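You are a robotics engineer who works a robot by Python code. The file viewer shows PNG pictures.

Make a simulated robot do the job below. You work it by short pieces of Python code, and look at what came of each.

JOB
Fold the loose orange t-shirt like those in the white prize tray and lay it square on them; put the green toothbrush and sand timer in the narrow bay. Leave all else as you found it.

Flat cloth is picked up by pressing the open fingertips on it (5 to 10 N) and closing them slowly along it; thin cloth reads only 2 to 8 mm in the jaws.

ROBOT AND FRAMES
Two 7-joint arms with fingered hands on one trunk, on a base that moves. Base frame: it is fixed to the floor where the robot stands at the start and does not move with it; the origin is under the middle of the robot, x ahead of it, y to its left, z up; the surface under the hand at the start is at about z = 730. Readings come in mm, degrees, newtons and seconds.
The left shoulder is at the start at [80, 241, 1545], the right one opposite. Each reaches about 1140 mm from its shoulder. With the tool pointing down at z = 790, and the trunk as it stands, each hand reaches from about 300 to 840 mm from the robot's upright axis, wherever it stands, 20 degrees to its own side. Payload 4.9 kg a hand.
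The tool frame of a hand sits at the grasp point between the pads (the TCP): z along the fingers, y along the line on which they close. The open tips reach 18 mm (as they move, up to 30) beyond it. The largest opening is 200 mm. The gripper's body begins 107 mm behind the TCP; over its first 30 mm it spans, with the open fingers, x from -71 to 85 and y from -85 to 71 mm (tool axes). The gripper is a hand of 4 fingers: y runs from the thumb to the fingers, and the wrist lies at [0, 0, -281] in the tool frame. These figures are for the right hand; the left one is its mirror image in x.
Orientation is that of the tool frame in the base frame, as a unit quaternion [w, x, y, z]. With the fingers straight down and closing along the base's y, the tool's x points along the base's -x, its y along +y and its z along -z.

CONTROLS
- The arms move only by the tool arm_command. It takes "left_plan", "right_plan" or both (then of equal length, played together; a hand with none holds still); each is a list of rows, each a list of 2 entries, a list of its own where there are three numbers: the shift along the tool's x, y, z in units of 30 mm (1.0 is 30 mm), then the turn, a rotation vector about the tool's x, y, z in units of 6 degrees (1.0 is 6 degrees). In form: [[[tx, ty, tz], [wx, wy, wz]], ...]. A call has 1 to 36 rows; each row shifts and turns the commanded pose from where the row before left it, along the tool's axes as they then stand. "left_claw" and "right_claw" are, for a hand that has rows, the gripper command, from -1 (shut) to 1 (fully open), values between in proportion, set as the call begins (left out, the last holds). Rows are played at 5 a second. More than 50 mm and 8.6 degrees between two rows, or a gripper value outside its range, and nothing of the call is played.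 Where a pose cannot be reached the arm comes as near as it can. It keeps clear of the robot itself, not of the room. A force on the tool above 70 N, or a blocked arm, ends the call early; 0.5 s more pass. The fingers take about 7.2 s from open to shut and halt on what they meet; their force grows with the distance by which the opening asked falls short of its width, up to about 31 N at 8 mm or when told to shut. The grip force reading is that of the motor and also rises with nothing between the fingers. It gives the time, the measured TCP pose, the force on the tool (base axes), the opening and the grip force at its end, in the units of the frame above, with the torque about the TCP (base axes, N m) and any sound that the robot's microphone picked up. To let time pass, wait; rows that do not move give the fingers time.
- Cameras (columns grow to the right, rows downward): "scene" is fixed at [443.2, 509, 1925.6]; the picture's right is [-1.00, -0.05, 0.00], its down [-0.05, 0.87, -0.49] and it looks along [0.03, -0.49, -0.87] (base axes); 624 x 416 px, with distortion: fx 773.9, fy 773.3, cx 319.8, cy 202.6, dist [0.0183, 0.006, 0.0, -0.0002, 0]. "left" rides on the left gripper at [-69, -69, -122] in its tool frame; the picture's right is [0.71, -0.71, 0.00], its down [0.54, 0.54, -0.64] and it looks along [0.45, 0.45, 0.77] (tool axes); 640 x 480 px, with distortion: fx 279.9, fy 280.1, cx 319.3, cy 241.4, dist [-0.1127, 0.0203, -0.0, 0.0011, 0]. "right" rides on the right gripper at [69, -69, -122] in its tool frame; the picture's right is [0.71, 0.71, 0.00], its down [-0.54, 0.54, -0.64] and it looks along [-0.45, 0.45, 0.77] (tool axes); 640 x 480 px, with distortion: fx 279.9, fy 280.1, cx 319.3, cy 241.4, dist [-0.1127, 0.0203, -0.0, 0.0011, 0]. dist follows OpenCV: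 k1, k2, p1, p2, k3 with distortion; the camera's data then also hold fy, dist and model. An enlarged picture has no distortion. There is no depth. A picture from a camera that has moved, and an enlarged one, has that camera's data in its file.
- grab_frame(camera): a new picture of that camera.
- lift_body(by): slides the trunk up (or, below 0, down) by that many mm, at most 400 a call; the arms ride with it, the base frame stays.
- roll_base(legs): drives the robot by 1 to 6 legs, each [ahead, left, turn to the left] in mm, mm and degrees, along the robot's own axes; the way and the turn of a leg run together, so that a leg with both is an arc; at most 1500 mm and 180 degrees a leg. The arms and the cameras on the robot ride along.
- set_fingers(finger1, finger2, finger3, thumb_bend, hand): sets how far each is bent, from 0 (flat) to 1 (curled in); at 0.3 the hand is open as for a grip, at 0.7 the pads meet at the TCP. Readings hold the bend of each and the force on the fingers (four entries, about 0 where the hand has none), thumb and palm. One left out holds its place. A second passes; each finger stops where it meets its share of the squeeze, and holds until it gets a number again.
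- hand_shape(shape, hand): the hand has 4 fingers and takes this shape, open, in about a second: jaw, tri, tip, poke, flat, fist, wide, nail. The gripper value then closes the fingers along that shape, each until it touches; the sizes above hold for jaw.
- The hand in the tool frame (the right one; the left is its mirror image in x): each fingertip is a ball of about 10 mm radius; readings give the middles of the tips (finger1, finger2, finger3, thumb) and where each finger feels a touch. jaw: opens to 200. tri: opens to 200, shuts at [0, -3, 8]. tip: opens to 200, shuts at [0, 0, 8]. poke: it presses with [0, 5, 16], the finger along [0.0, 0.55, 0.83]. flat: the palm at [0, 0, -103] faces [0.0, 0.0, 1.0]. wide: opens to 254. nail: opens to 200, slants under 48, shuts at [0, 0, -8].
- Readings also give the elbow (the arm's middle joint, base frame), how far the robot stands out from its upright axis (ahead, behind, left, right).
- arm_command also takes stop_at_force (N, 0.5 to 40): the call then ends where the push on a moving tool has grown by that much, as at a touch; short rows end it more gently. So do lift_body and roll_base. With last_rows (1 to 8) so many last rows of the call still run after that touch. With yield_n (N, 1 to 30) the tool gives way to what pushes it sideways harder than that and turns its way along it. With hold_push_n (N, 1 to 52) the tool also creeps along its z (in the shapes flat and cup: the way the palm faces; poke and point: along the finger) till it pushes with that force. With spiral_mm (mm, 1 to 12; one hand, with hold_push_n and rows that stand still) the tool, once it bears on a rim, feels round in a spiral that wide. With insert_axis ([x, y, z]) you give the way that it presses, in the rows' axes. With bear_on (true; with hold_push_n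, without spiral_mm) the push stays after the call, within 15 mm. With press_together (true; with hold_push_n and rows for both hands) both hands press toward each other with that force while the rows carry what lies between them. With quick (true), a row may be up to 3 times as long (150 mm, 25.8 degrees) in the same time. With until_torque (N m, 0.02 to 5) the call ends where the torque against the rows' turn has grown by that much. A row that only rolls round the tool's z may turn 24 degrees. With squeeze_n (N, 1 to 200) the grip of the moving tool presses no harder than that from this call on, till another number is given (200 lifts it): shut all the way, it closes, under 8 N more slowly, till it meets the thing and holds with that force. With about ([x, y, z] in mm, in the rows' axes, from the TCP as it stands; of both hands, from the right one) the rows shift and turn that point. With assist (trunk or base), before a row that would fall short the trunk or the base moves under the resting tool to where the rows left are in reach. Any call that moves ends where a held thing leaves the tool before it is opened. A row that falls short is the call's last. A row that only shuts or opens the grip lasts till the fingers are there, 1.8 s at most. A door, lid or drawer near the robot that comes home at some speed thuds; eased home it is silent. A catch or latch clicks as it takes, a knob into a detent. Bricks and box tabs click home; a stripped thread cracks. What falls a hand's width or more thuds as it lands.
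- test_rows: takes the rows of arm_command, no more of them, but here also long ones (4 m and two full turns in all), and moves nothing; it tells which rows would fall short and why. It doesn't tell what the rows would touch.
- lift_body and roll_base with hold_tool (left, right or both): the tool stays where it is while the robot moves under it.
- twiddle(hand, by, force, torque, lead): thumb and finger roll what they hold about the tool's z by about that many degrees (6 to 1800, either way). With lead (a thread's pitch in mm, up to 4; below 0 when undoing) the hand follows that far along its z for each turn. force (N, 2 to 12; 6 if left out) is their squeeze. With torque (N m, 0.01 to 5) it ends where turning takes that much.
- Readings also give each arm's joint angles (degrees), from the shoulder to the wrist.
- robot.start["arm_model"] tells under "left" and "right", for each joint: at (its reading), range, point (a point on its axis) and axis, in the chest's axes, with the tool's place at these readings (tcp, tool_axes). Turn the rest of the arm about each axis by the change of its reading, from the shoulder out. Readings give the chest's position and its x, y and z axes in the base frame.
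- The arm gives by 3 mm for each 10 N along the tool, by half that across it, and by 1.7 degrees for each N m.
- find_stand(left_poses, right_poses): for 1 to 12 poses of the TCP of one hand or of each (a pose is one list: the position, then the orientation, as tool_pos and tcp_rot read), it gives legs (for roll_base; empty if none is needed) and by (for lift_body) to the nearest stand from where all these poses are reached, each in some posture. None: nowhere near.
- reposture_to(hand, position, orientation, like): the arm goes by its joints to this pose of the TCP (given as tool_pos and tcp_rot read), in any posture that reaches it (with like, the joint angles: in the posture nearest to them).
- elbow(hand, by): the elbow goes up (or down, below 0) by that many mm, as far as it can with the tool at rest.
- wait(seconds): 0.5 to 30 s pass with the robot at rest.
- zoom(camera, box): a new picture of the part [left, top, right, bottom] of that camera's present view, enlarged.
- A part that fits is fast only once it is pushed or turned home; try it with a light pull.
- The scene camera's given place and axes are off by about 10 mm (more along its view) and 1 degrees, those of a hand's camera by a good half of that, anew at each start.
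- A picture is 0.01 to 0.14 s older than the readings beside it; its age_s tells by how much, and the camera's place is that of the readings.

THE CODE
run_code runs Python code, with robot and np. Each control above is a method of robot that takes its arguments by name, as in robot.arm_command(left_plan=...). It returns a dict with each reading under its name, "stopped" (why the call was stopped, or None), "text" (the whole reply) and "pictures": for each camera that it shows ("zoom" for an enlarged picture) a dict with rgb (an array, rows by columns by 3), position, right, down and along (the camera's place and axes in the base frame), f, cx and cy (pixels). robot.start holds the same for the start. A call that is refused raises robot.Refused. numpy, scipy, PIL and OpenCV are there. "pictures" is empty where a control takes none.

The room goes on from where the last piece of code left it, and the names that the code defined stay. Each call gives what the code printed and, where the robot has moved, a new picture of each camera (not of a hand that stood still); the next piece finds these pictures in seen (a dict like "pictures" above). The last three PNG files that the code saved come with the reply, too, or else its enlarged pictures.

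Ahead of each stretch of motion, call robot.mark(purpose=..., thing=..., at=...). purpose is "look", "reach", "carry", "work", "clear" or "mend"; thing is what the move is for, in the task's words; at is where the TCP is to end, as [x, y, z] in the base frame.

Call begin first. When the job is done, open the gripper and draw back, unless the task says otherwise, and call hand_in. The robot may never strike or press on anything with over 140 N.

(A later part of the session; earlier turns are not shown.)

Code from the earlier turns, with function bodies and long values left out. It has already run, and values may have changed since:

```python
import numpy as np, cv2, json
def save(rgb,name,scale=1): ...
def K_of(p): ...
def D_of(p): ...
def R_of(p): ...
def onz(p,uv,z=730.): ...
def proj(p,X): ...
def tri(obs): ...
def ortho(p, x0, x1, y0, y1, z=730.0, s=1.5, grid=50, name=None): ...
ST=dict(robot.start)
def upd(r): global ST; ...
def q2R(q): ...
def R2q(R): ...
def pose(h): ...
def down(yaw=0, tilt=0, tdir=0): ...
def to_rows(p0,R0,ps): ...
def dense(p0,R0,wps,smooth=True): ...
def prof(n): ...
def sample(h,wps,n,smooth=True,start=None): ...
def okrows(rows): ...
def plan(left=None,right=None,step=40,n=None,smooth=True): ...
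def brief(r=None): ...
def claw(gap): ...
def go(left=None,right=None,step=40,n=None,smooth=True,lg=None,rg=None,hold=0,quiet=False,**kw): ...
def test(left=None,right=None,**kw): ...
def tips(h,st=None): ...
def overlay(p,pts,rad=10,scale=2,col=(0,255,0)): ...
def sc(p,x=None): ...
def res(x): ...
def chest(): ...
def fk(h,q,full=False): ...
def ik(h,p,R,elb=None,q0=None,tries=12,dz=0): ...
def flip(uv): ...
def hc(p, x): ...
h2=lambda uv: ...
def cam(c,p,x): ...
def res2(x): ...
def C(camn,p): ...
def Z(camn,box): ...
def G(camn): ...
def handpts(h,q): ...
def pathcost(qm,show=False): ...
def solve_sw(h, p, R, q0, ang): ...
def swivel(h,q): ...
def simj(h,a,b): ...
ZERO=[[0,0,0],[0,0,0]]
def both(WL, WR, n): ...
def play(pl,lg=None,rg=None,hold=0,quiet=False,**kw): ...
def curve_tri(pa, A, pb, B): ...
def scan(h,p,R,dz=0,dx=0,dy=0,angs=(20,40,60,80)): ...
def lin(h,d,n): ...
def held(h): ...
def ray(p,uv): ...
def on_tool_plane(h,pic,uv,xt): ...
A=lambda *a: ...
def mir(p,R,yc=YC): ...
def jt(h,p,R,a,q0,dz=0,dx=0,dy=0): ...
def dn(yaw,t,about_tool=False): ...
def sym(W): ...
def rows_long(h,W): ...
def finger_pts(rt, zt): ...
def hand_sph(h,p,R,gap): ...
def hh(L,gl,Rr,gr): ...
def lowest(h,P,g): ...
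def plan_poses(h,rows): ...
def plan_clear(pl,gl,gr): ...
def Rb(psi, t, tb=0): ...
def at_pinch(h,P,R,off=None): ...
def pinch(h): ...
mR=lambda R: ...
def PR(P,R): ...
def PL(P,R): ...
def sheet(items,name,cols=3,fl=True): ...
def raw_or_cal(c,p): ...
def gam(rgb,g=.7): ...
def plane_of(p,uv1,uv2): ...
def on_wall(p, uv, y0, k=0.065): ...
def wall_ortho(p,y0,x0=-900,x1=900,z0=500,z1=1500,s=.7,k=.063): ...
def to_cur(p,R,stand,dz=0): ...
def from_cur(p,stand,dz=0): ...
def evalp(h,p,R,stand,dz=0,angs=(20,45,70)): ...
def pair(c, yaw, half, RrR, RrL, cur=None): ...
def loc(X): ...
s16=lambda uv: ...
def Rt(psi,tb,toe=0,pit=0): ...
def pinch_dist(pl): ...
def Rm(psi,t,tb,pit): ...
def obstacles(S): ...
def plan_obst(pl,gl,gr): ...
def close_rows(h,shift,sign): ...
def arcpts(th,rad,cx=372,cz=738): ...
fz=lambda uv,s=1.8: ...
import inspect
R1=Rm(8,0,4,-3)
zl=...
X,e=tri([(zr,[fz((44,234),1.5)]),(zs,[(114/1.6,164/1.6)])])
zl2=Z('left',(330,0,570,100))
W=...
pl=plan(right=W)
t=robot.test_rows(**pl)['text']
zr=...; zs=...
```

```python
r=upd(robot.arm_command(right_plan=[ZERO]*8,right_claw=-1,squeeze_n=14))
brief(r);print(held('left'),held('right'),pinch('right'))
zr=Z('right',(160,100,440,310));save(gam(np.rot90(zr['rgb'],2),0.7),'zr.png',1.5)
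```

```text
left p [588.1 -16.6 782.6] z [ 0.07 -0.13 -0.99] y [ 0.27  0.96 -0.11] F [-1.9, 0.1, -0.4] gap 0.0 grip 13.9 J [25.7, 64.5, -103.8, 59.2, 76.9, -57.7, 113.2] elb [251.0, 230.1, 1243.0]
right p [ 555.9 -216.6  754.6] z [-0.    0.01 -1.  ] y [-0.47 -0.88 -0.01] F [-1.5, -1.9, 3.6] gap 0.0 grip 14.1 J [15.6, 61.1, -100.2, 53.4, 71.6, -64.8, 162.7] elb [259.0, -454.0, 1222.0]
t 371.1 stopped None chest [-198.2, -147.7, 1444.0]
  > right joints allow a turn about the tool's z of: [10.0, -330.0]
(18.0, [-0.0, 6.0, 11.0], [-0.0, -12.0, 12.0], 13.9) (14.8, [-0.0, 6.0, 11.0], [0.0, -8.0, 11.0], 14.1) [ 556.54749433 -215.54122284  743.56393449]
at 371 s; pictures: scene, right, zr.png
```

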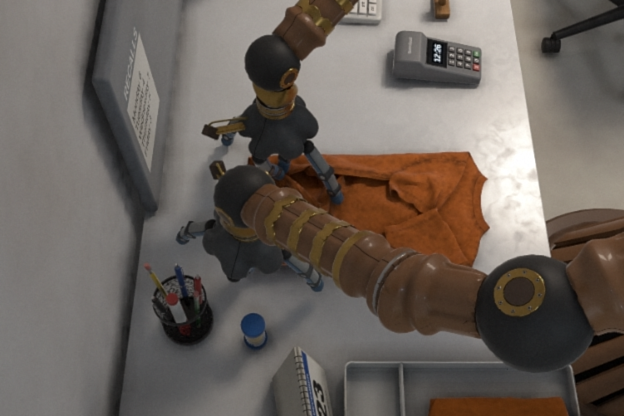

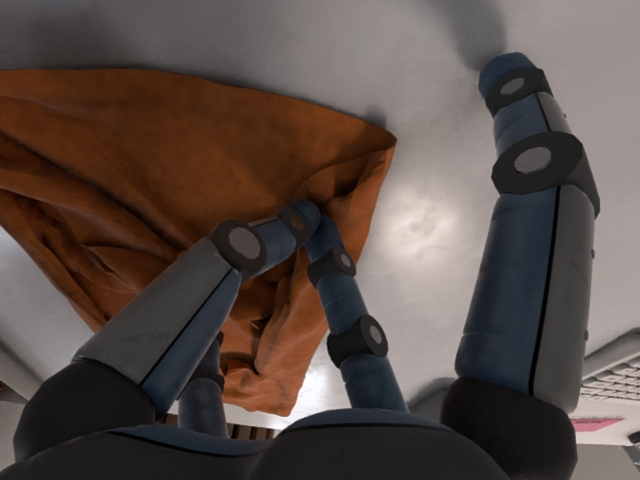

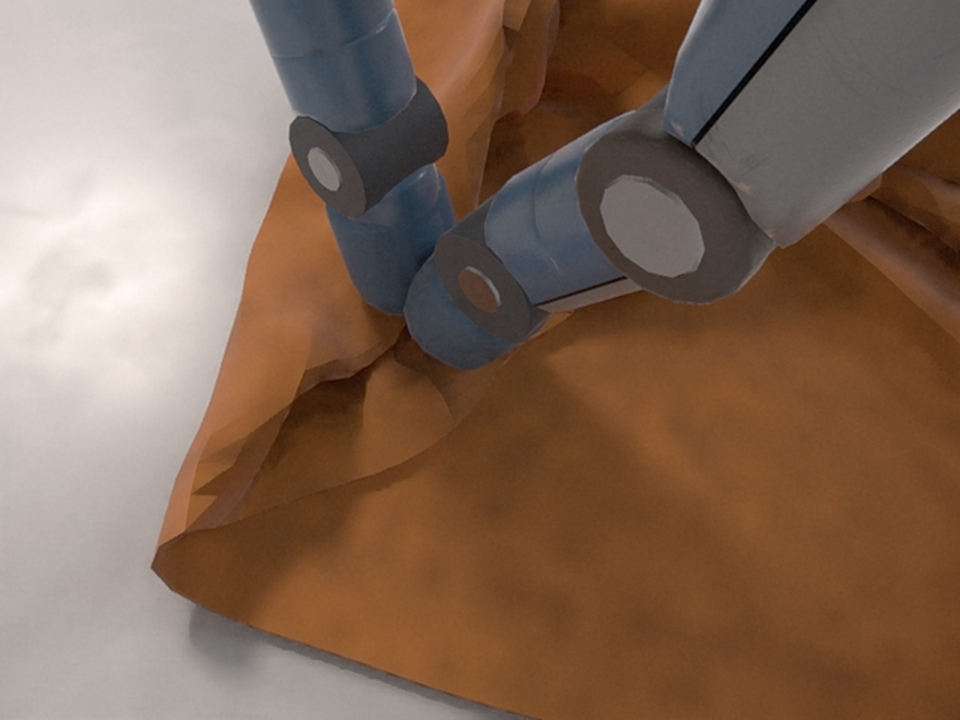

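```python
W=[at_pinch('right',(560,-224,765),Rm(-22,0,2,0)),at_pinch('right',(567,-245,782),Rm(-10,0,3,-1))]
pl=plan(right=W,step=20)
play(pl)
print(held('right'),pinch('right'))
zr=Z('right',(160,100,440,310));save(gam(np.rot90(zr['rgb'],2),0.7),'zr.png',1.5)
zs=Z('scene',(230,120,410,240));save(gam(zs['rgb'],0.6),'zs.png',1.6)
```

```text
left p [588.2 -16.6 782.5] z [ 0.07 -0.13 -0.99] y [ 0.27  0.96 -0.11] F [-1.5, 0.6, -0.2] gap 0.0 grip 14.1 J [25.7, 64.5, -103.9, 59.1, 76.9, -57.6, 113.2] elb [251.0, 230.1, 1243.0]
right p [ 566.4 -246.6  792.4] z [ 0.01  0.05 -1.  ] y [-0.17 -0.98 -0.05] F [-1.1, 0.4, 1.1] gap 0.0 grip 2.8 J [21.9, 64.1, -101.4, 60.3, 73.3, -65.3, 143.8] elb [259.0, -500.0, 1242.0]
t 375.7 stopped None chest [-197.8, -147.9, 1444.9]
  > right joints allow a turn about the tool's z of: [30.0, -310.0]
(15.9, [0.0, 9.0, 9.0], [0.0, -7.0, 8.0], 2.8) [ 566.53672468 -247.24109386  784.30584748]
at 376 s; pictures: scene, right, zr.png, zs.png
```

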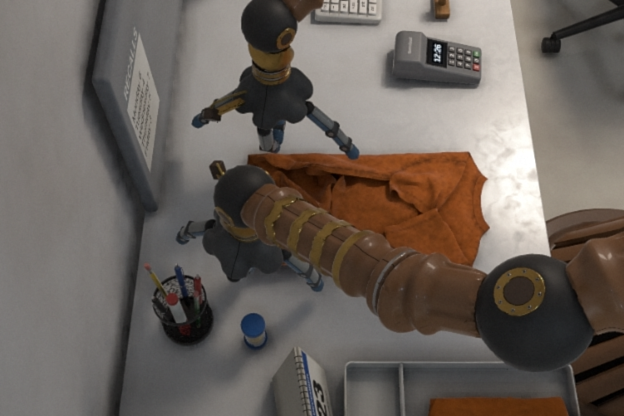

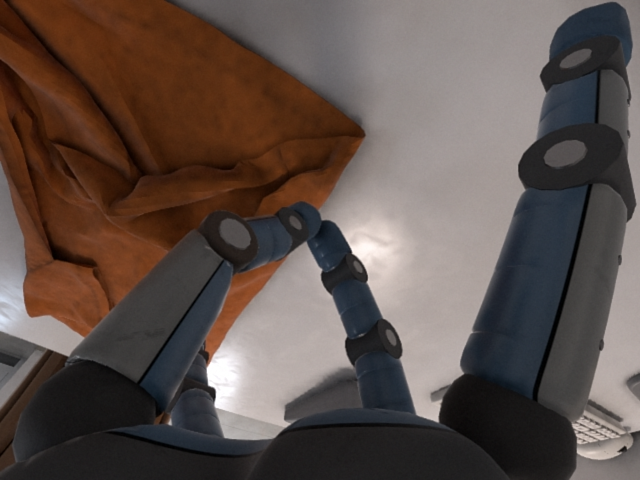

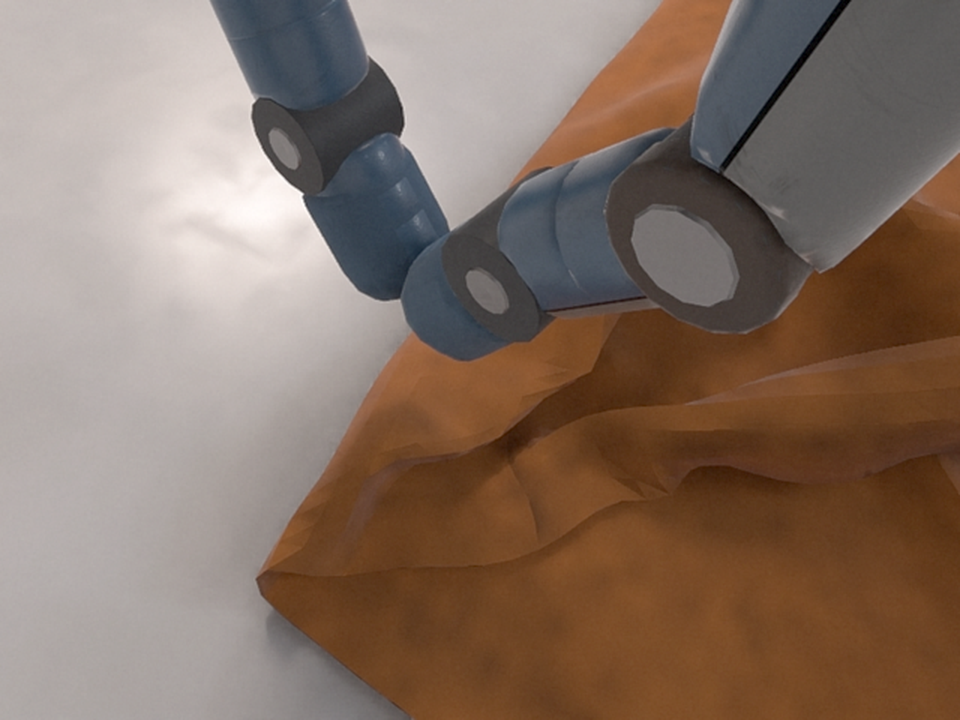

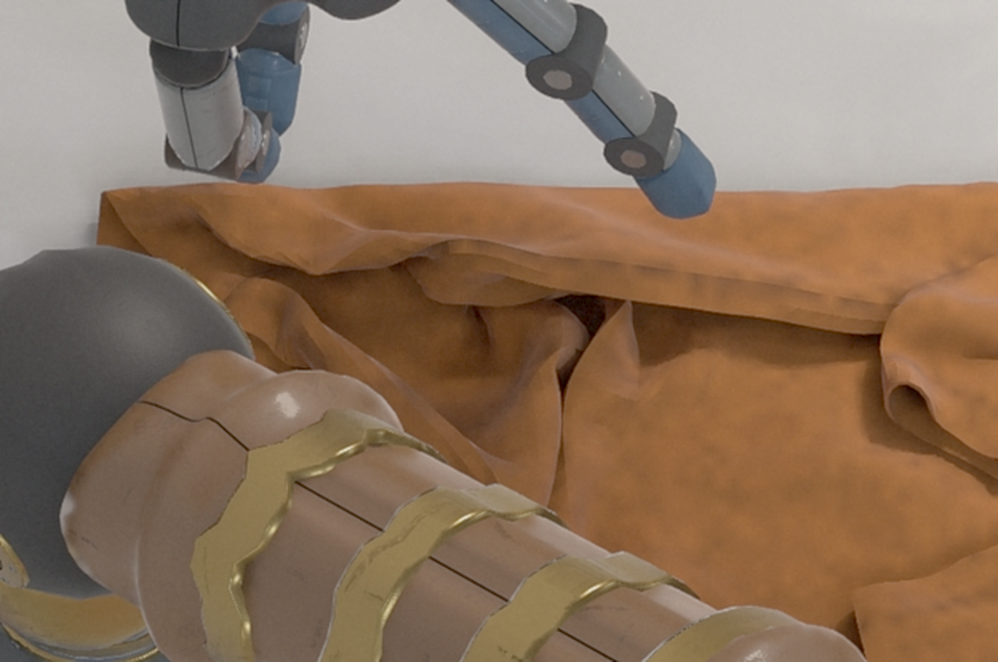

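```python
for z_ in (737,742):
    print(z_,onz(zr,[fz(u,1.5) for u in[(539,545),(528,500),(513,465),(260,580)]],z_).round().tolist())
Rd=Rm(12,0,20,0)
seam=onz(zr,[fz((526,495),1.5)],740)[0]
print(seam)
off=(0,25,8)
WR=[at_pinch('right',(seam[0],seam[1]-4,775),Rm(5,0,14,0),off=off),at_pinch('right',(seam[0],seam[1]+1,751),Rd,off=off)]
RLb=mR(Rm(15,3,5,-1))
WL=[at_pinch('left',(590,-19,763),mR(Rm(15,3,5,-3))),at_pinch('left',(591,-17,753),RLb)]
pl,d=both(WL,WR,7)
print(plan_clear(pl,0,30),plan_obst(pl,0,30))
print(robot.test_rows(**pl)['text'])
print(ST.keys())
```

```text
737 [[580.0, -207.0, 737.0], [573.0, -214.0, 737.0], [569.0, -220.0, 737.0], [617.0, -247.0, 737.0]]
742 [[582.0, -207.0, 742.0], [575.0, -213.0, 742.0], [571.0, -219.0, 742.0], [618.0, -246.0, 742.0]]
[ 573.76092274 -214.27450996  740.        ]
[(65, 'cam', 'cam'), (51, 'cam', 'cam'), (38, 'cam', 'cam'), (32, 'cam', 'cam'), (34, 'cam', 'cam'), (38, 'cam', 'cam'), (40, 'cam', 'cam')] {'left': {'timer': 27, 'pens': 11, 'back': 35, 'table': 13}, 'right': {'back': 21, 'table': 10}}
every row is in reach
left fingertips at the last pose, as now bent (base frame): [[703.0, -45.0, 764.0], [592.0, -9.0, 753.0], [480.0, 16.0, 754.0], [588.0, -27.0, 755.0]]
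right fingertips at the last pose, as now bent (base frame): [[705.0, -168.0, 785.0], [570.0, -198.0, 755.0], [435.0, -222.0, 762.0], [567.0, -184.0, 762.0]]
dict_keys(['stopped', 'text', 't', 'left_tool_pos', 'left_tcp_rot', 'left_ft_force', 'left_wrist_torque', 'left_finger_gap', 'left_grip_force', 'left_shape', 'left_bend', 'left_finger forces', 'left_fingertips', 'left_joint angles', 'left_elbow', 'right_tool_pos', 'right_tcp_rot', 'right_ft_force', 'right_wrist_torque', 'right_finger_gap', 'right_grip_force', 'right_shape', 'right_bend', 'right_finger forces', 'right_fingertips', 'right_joint angles', 'right_elbow', 'trunk travel left (down, up)', 'robot x, y, heading', 'stands out', 'chest position', 'chest axes', 'pictures', 'arm_model', "left joints allow a turn about the tool's z of", "right joints allow a turn about the tool's z of", 'right_touch', 'stopped in row 9 (right hand)', 'left_mean force', 'right_mean force', 'left_touch'])
at 376 s; pictures: scene
```

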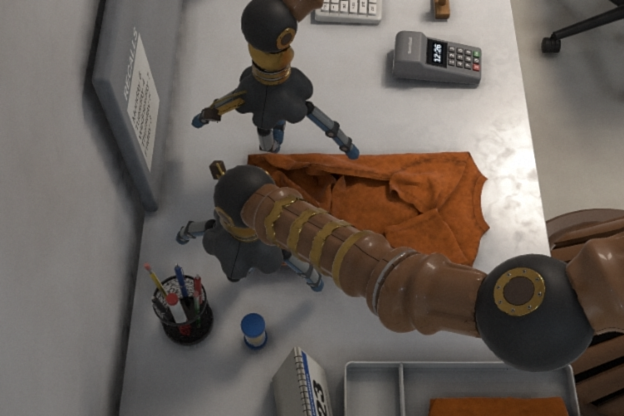

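```python
Rd=Rm(3,0,20,0)
WR=[at_pinch('right',(seam[0]-1,seam[1]-6,775),Rm(-2,0,15,0),off=off),at_pinch('right',(seam[0],seam[1]+2,750),Rd,off=off)]
pl=plan(right=WR,n=6)
print(plan_clear(pl,0,30),plan_obst(pl,0,30))
t=robot.test_rows(**pl)['text'];print(t)
if t.startswith('every row'):
    robot.mark(purpose='mend',thing='orange t-shirt hem',at=WR[-1][0].round().tolist())
    play(pl,rg=30)
    print(tips('right').round(),ST['right_finger forces'])
    zr=Z('right',(220,120,500,330));save(gam(np.rot90(zr['rgb'],2),0.7),'zr.png',1.5)
    zs=Z('scene',(230,120,410,240));save(gam(zs['rgb'],0.6),'zs.png',1.6)
```

```text
[(66, 'cam', 'cam'), (55, 'cam', 'cam'), (45, 'cam', 'cam'), (41, 'cam', 'cam'), (40, 'cam', 'cam'), (42, 'cam', 'cam')] {'right': {'back': 18, 'table': 9}}
every row is in reach
right fingertips at the last pose, as now bent (base frame): [[712.0, -187.0, 777.0], [573.0, -197.0, 755.0], [436.0, -200.0, 769.0], [572.0, -182.0, 761.0]]
left p [588.1 -16.7 782.6] z [ 0.07 -0.13 -0.99] y [ 0.27  0.96 -0.11] F [-1.8, 0.6, -0.3] gap 0.0 grip 14.0 J [25.7, 64.5, -103.9, 59.2, 76.9, -57.6, 113.2] elb [251.0, 230.1, 1243.0]
right p [ 572.7 -191.4  765.9] z [ 0.    0.34 -0.94] y [ 0.05 -0.94 -0.34] F [1.3, -2.0, 0.4] gap 29.8 grip 0.0 J [20.5, 57.7, -93.4, 51.5, 84.0, -57.0, 115.2] elb [241.0, -482.0, 1204.0]
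t 377.7 stopped None chest [-198.0, -148.0, 1444.5]
  > right joints allow a turn about the tool's z of: [60.0, -280.0]
[[ 718. -189.  781.]
 [ 574. -212.  749.]
 [ 427. -202.  776.]
 [ 571. -165.  766.]] [0.0, 0.0, 0.0, 0.0, 0.0, 0.0]
at 378 s; pictures: scene, right, zr.png, zs.png
```

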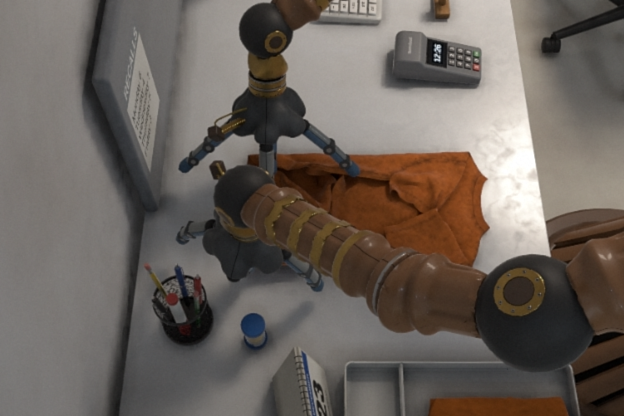

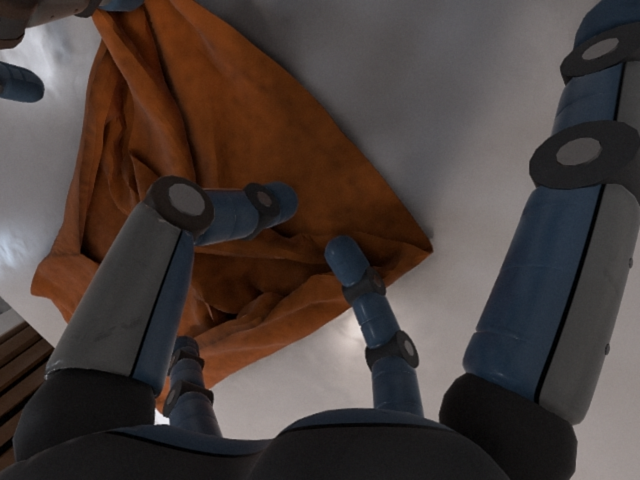

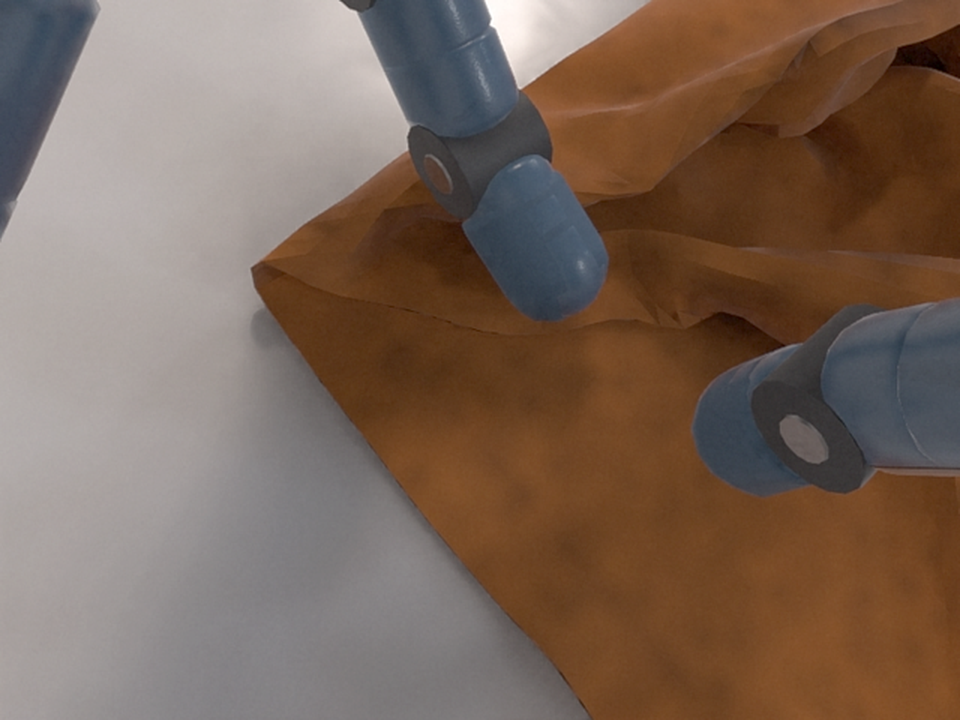

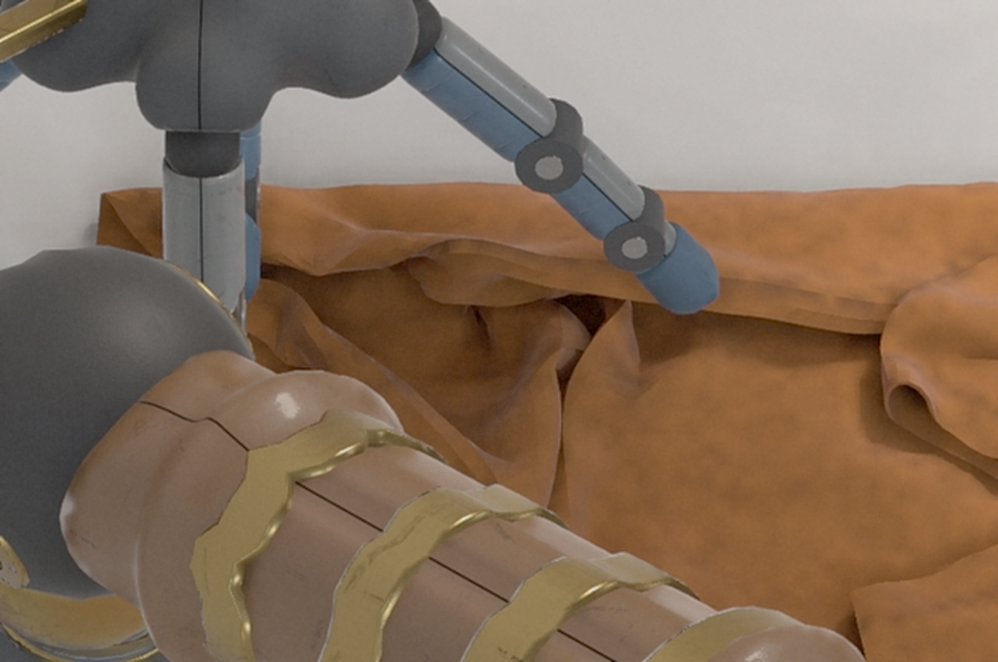

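```python
p,R=pose('right')
f2=tips('right')[1]
rows=to_rows(p,R,[(p+A(-0.5,-0.5,-3),R),(p+A(-1,-1,-6),R)])
r=upd(robot.arm_command(right_plan=rows))
r=upd(robot.arm_command(right_plan=[ZERO]*4,hold_push_n=4))
print(ST['right_ft_force'],ST['right_finger forces'],tips('right')[1].round(1))
f2=tips('right')[1];o2=np.array(ST['right_fingertips'][1])
if ST['right_finger forces'][1]>1.5:
    W=[at_pinch('right',(f2[0]+12,f2[1]-52,f2[2]),Rb(14,20,0),off=o2)]
    pl=plan(right=W,n=7)
    print(plan_obst(pl,0,30))
    play(pl,hold_push_n=4)
    print(ST['right_finger forces'],tips('right').round(1),held('left'))
zr=Z('right',(180,90,500,330));save(gam(np.rot90(zr['rgb'],2),0.7),'zr.png',1.5)
zs=Z('scene',(230,100,410,220));save(gam(zs['rgb'],0.6),'zs.png',1.6)
```

```text
[0.0, -1.6, 1.1] [0.1, 0.0, 0.0, 0.0, 0.0, 0.1] [ 572.9 -212.5  742.7]
at 380 s; pictures: scene, right, zr.png, zs.png
```

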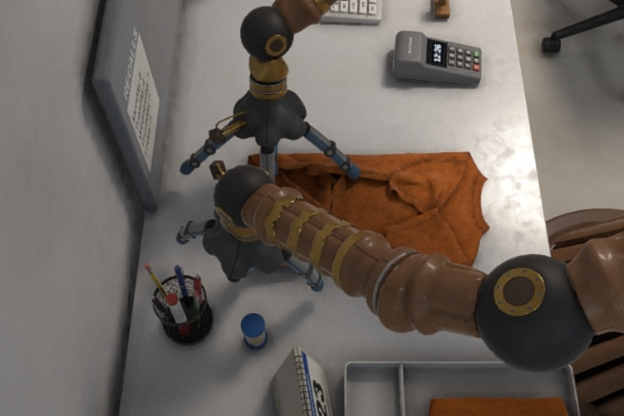

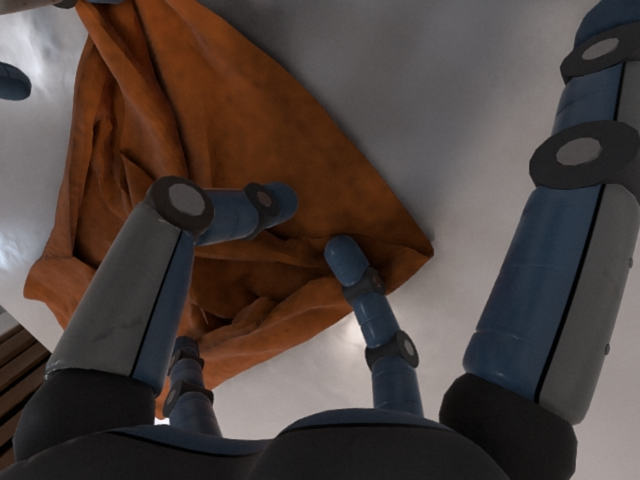

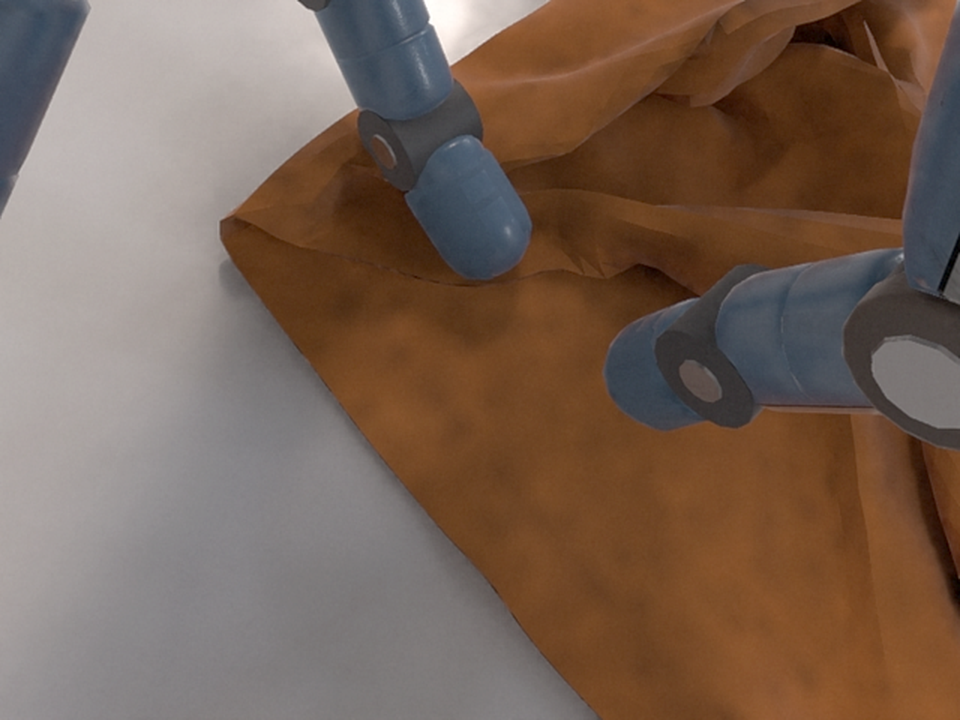

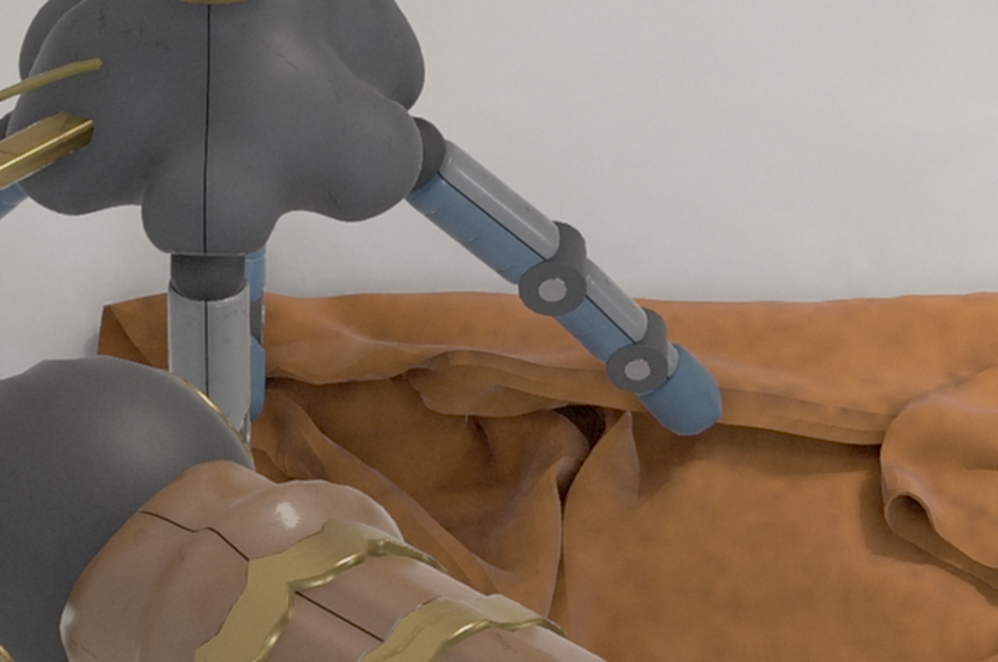

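```python
print(r['text'])
r=upd(robot.arm_command(right_plan=[ZERO]*5,hold_push_n=6))
print(ST['right_ft_force'],ST['right_finger forces'],tips('right')[1].round(1));print(r['text'][-600:])
```

```text
t: 379.5
left_tool_pos: [588.2, -16.7, 782.6]
left_tcp_rot: [0.046, 0.132, 0.988, -0.061]
left_ft_force: [-1.7, 0.5, -0.4]
left_mean force: [-1.72, 0.58, -0.21]
left_wrist_torque: [-0.02, -0.29, 0.19]
left_finger_gap: 0.0
left_grip_force: 13.8
left_shape: tip
left_bend: [0.26, 0.67, 0.26, 0.7]
left_finger forces: [0.0, 0.1, 0.0, 0.1, 0.1, 0.1]
left_fingertips: [[-115.6, 0.3, 5.5], [-0.5, 6.1, 11.0], [115.1, 0.3, 6.2], [-0.2, -11.9, 12.2]]
left_joint angles: [25.7, 64.5, -103.9, 59.1, 76.9, -57.6, 113.2]
left_elbow: [251.0, 230.1, 1243.0]
right_tool_pos: [571.8, -192.1, 758.1]
right_tcp_rot: [-0.172, 0.985, 0.024, 0.006]
right_ft_force: [0.0, -1.6, 1.1]
right_mean force: [0.55, -0.57, 1.65]
right_wrist_torque: [0.29, 0.0, 0.21]
right_finger_gap: 29.4
right_grip_force: 0.1
right_shape: tip
right_bend: [0.0, 0.64, 0.0, 0.64]
right_finger forces: [0.1, 0.0, 0.0, 0.0, 0.0, 0.1]
right_fingertips: [[146.0, 0.1, -13.2], [-0.1, 24.4, 7.6], [-145.7, -0.8, -13.4], [-0.2, -25.0, 8.7]]
right_joint angles: [20.0, 57.2, -93.1, 50.2, 84.0, -56.6, 114.4]
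right_elbow: [240.0, -478.0, 1200.0]
right joints allow a turn about the tool's z of: [60.0, -280.0]
trunk travel left (down, up): [-462.0, 378.0]
robot x, y, heading: [-207.4, -147.5, 0.3]
stands out: [940.0, 300.0, 460.0, 410.0]
chest position: [-198.0, -148.0, 1444.5]
chest axes: [[1.0, 0.0009, -0.0057], [-0.0009, 1.0, -0.0002], [0.0057, 0.0002, 1.0]]
[-1.1, -2.0, 4.3] [0.1, 0.0, 0.1, 0.1, 0.0, 0.0] [ 574.  -209.9  741.3]
: [0.0, 0.65, 0.0, 0.64]
right_finger forces: [0.1, 0.0, 0.1, 0.1, 0.0, 0.0]
right_fingertips: [[146.0, 0.1, -13.2], [0.5, 22.6, 7.0], [-145.7, -0.8, -13.4], [-0.2, -25.0, 8.7]]
right_joint angles: [19.4, 57.0, -92.8, 49.3, 84.0, -56.5, 114.0]
right_elbow: [240.0, -474.0, 1199.0]
right joints allow a turn about the tool's z of: [60.0, -280.0]
trunk travel left (down, up): [-462.0, 378.0]
robot x, y, heading: [-207.4, -147.5, 0.2]
stands out: [940.0, 300.0, 460.0, 410.0]
chest position: [-198.4, -148.0, 1444.5]
chest axes: [[1.0, 0.0009, -0.0054], [-0.0009, 1.0, -0.0002], [0.0054, 0.0002, 1.0]]
at 381 s; pictures: scene
```

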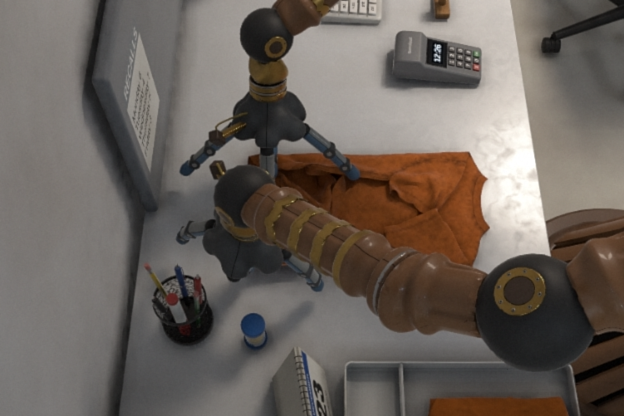

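```python
f2=tips('right')[1];o2=np.array(ST['right_fingertips'][1])
W=[at_pinch('right',(f2[0]+11,f2[1]-52,f2[2]),Rb(14,20,0),off=o2)]
pl=plan(right=W,n=7)
print(plan_obst(pl,0,30))
play(pl,hold_push_n=5)
print(tips('right').round(1),held('left'))
zr=Z('right',(180,90,500,330));save(gam(np.rot90(zr['rgb'],2),0.7),'zr.png',1.5)
zs=Z('scene',(230,100,410,220));save(gam(zs['rgb'],0.6),'zs.png',1.6)
```

```text
{'right': {'back': 15, 'table': -2}}
left p [587.7 -16.8 782.7] z [ 0.07 -0.13 -0.99] y [ 0.27  0.96 -0.11] F [-1.6, -1.1, -0.6] gap 0.0 grip 14.0 J [25.5, 64.4, -103.8, 58.8, 77.1, -57.6, 113.0] elb [251.0, 229.0, 1243.0]
right p [ 581.3 -237.7  751.3] z [-0.08  0.34 -0.94] y [ 0.23 -0.91 -0.35] F [-2.0, 5.3, 11.3] gap 29.8 grip 0.1 J [15.9, 57.2, -87.4, 36.1, 89.9, -63.0, 90.4] elb [248.0, -452.0, 1204.0]
t 383.0 stopped None chest [-199.5, -147.4, 1444.6]
  > right joints allow a turn about the tool's z of: [80.0, -260.0]
[[ 724.  -206.8  764.5]
 [ 584.8 -252.4  741. ]
 [ 440.9 -276.9  763.3]
 [ 574.7 -212.1  751.9]] (18.0, [-0.0, 6.0, 11.0], [-0.0, -12.0, 12.0], 14.0)
at 384 s; pictures: scene, right, zr.png, zs.png
```

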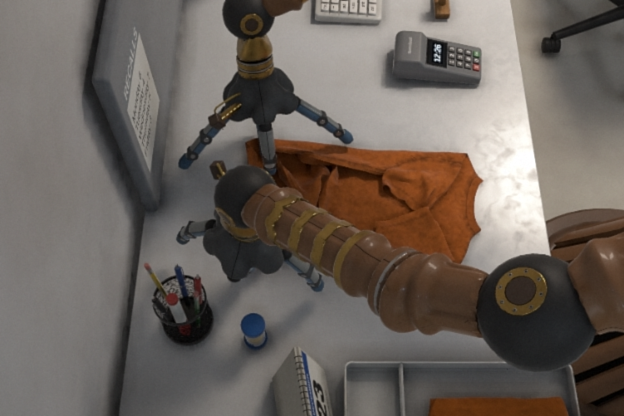

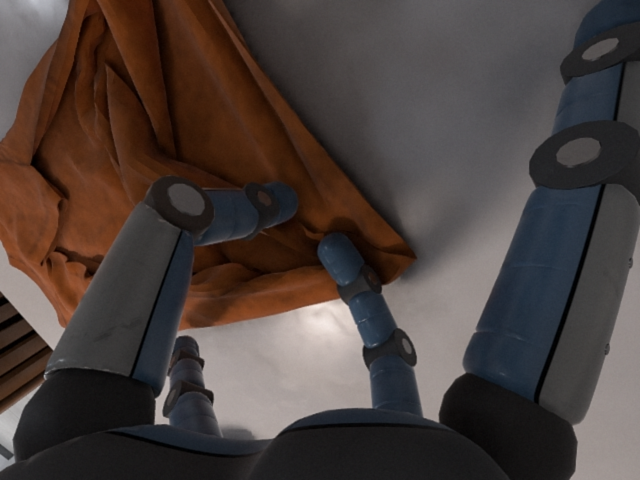

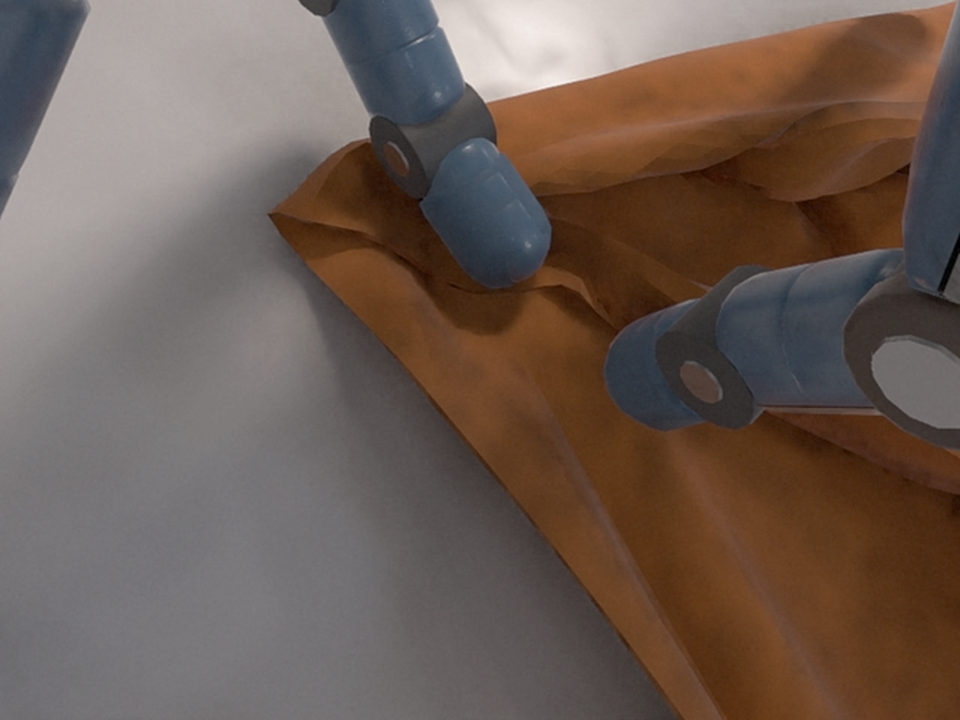

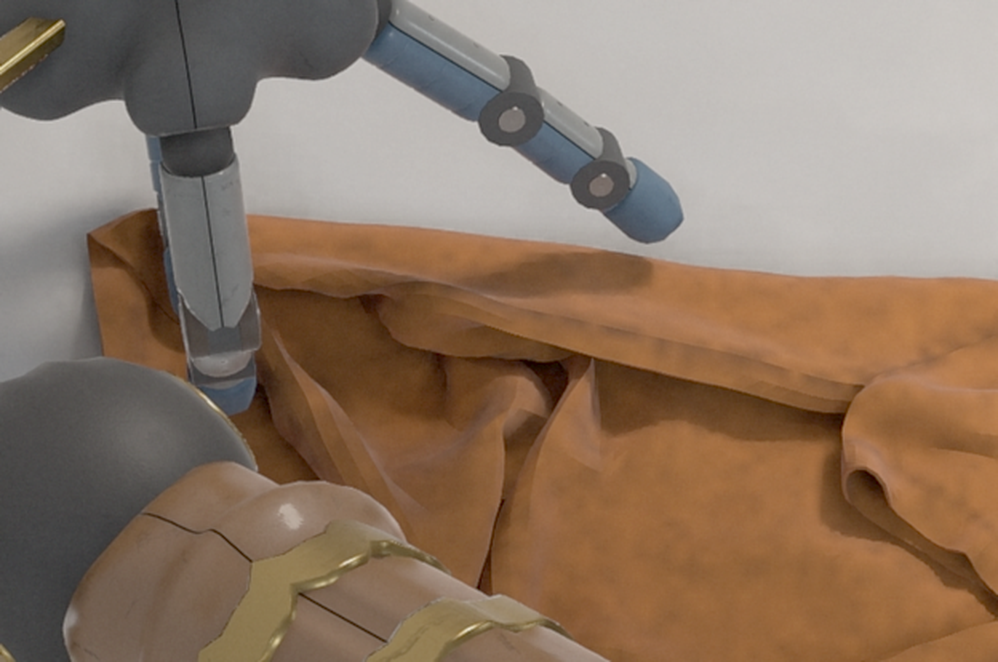

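```python
p,R=pose('right')
R2=Rm(10,0,4,0)
W=[(p+A(-4,14,5),R),(p+A(-12,18,22),Rb(13,16,0)),at_pinch('right',(535,-232,790),R2,off=(0,0,8))]
pl=plan(right=W,n=7)
print(plan_clear(pl,0,30),plan_obst(pl,0,30))
t=robot.test_rows(**pl)['text'];print(t)
if t.startswith('every row'):
    robot.mark(purpose='mend',thing='orange t-shirt side flap',at=W[-1][0].round().tolist())
    play(pl)
    print(tips('right').round(1),held('left'))
    rr=G('right');save(gam(np.rot90(rr['rgb'],2),0.7),'r.png',2)
    zs=Z('scene',(240,125,420,245));save(gam(zs['rgb'],0.6),'zs.png',1.6)
    zl=Z('left',(400,0,640,180));save(gam(np.rot90(zl['rgb'],2),0.8),'zl.png',1.5)
```

```text
[(70, 'cam', 'cam'), (58, 'cam', 'cam'), (46, 'cam', 'cam'), (40, 'cam', 'cam'), (39, 'cam', 'cam'), (41, 'cam', 'cam'), (44, 'cam', 'cam')] {'right': {'back': 16, 'table': -4}}
every row is in reach
right fingertips at the last pose, as now bent (base frame): [[677.0, -210.0, 809.0], [536.0, -253.0, 788.0], [389.0, -262.0, 805.0], [529.0, -210.0, 788.0]]
left p [588.1 -17.4 783.1] z [ 0.07 -0.13 -0.99] y [ 0.27  0.96 -0.11] F [-0.4, 0.2, -0.6] gap 0.0 grip 13.5 J [25.7, 64.6, -103.8, 59.3, 76.9, -57.7, 113.3] elb [251.0, 230.0, 1243.0]
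right p [ 532.7 -235.8  794.8] z [-0.    0.07 -1.  ] y [ 0.18 -0.98 -0.07] F [-0.7, -2.5, 0.7] gap 30.4 grip 0.0 J [25.2, 63.2, -102.0, 67.8, 70.8, -67.0, 128.2] elb [249.0, -520.0, 1235.0]
t 385.4 stopped None chest [-198.0, -147.9, 1444.1]
  > right joints allow a turn about the tool's z of: [50.0, -300.0]
[[ 676.4 -210.6  809.4]
 [ 537.  -260.   784.7]
 [ 389.2 -262.   806.8]
 [ 528.  -210.7  787.8]] (18.0, [-0.0, 6.0, 11.0], [-0.0, -12.0, 12.0], 13.5)
at 386 s; pictures: scene, right, r.png, zs.png, zl.png
```

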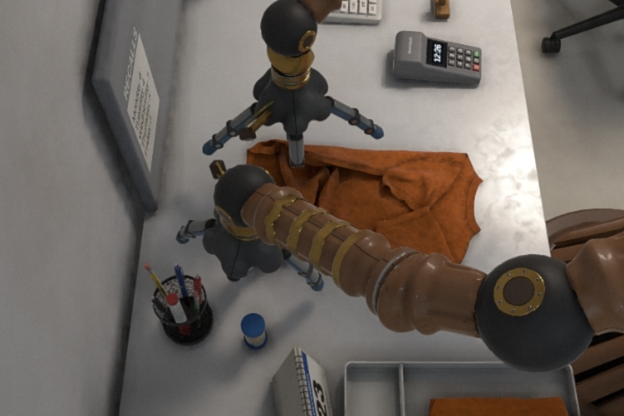

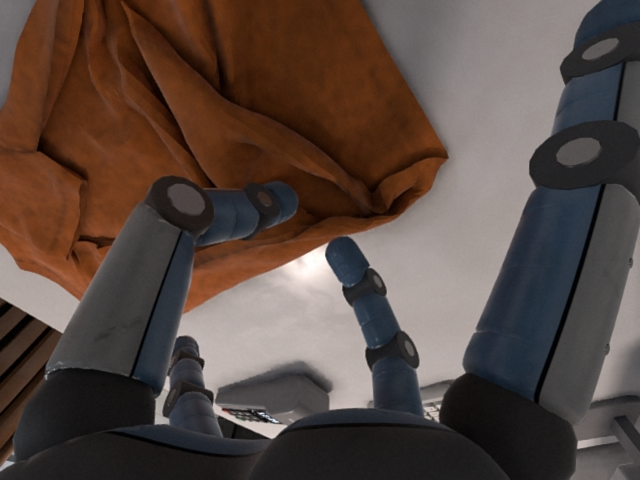

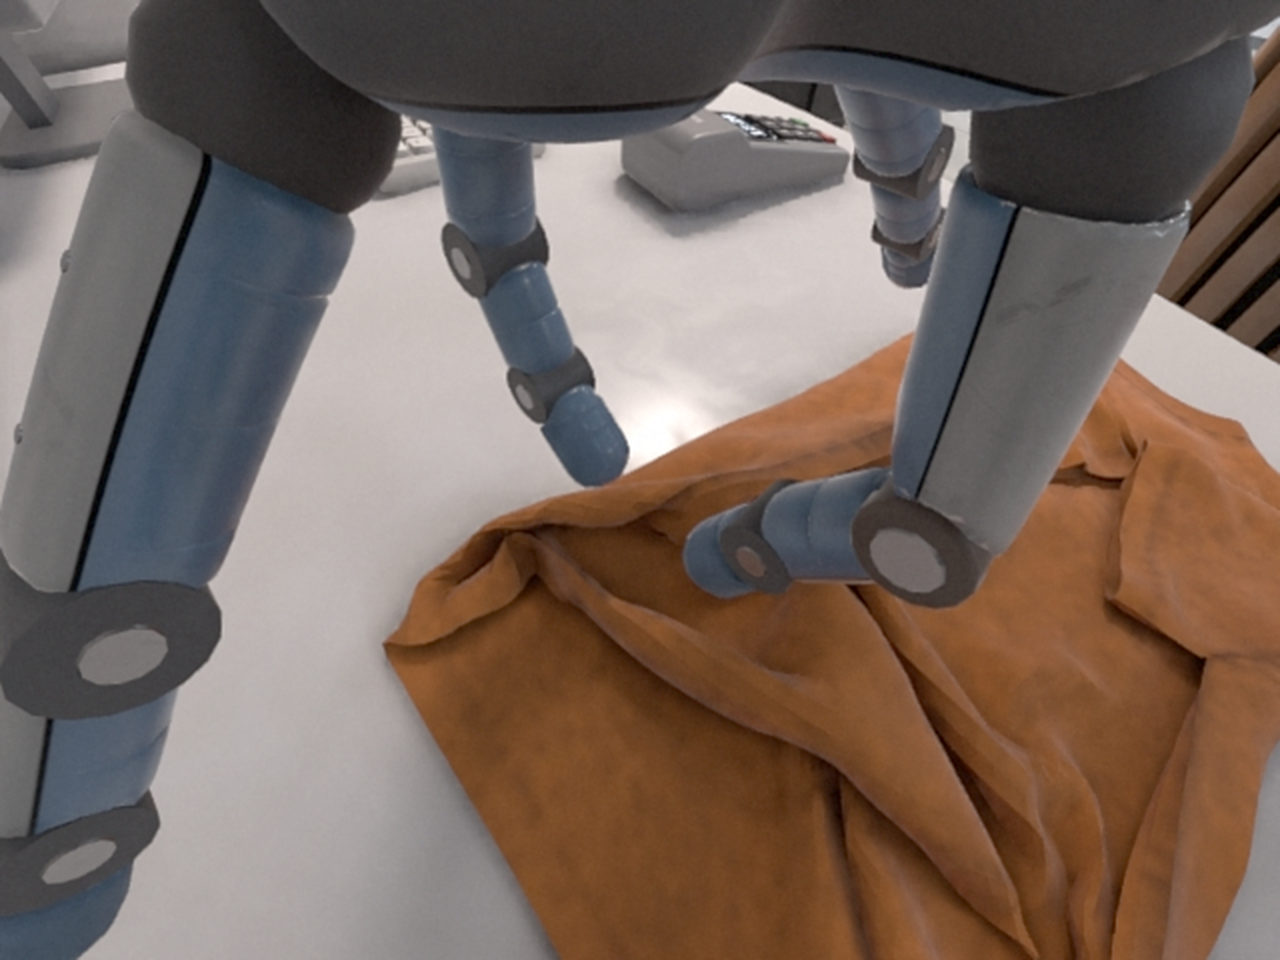

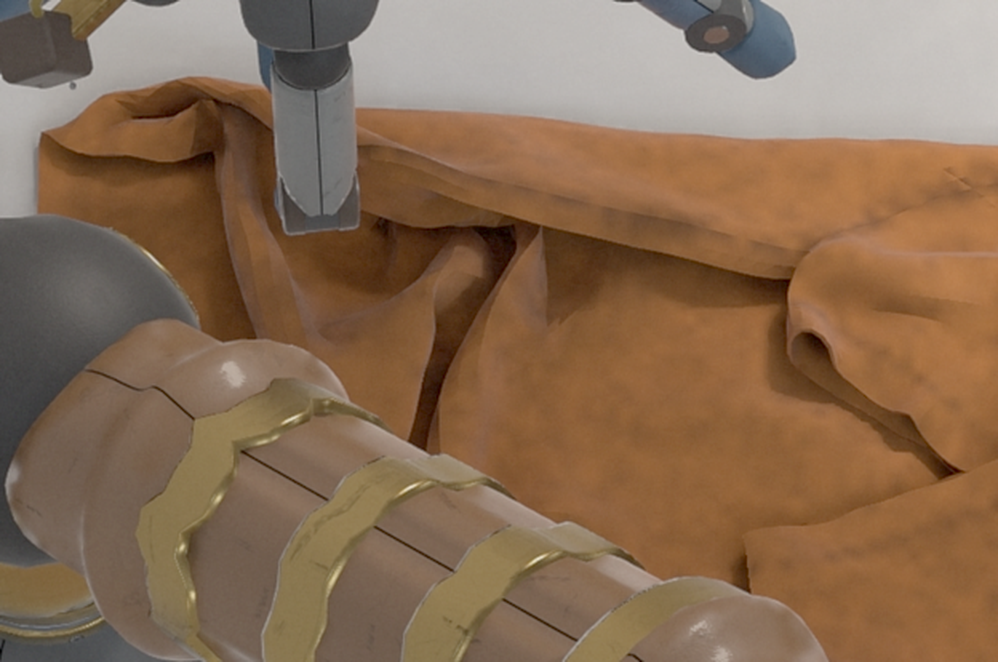

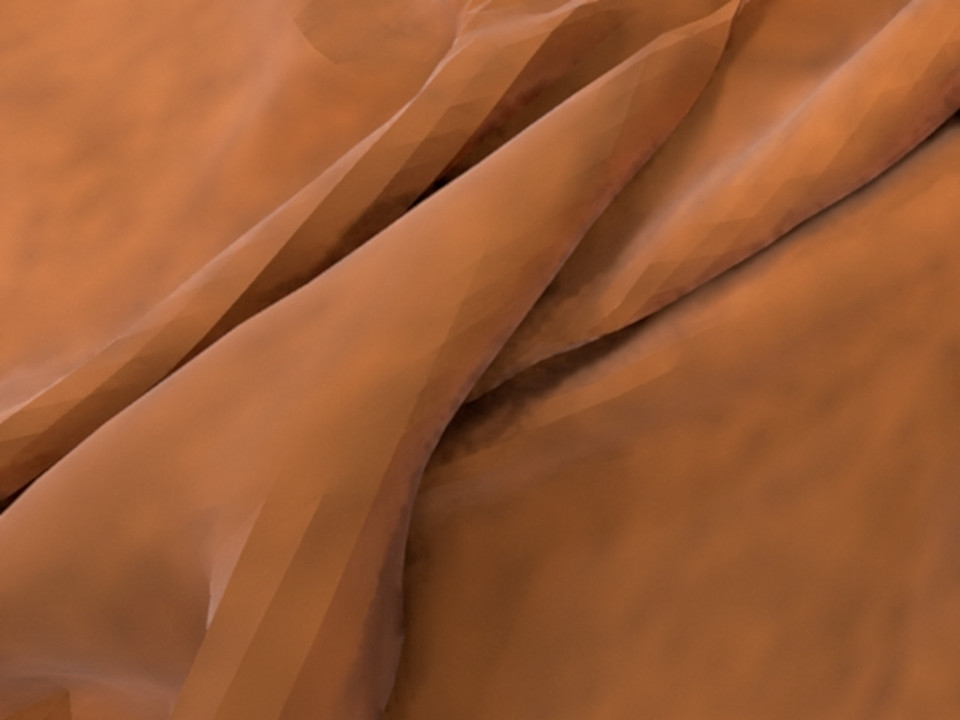

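```python
zr=Z('right',(300,110,480,245));save(gam(np.rot90(zr['rgb'],2),0.6),'zr.png',1.6)
zs2=Z('scene',(240,130,312,178));save(gam(zs2['rgb'],0.55),'zs.png',1.6)
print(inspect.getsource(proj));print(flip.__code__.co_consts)
```

```text
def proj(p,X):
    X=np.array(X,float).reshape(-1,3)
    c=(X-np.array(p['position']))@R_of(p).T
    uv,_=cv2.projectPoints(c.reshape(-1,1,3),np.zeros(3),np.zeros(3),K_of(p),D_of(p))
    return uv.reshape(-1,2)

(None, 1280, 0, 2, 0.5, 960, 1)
at 386 s; pictures: zr.png, zs.png
```

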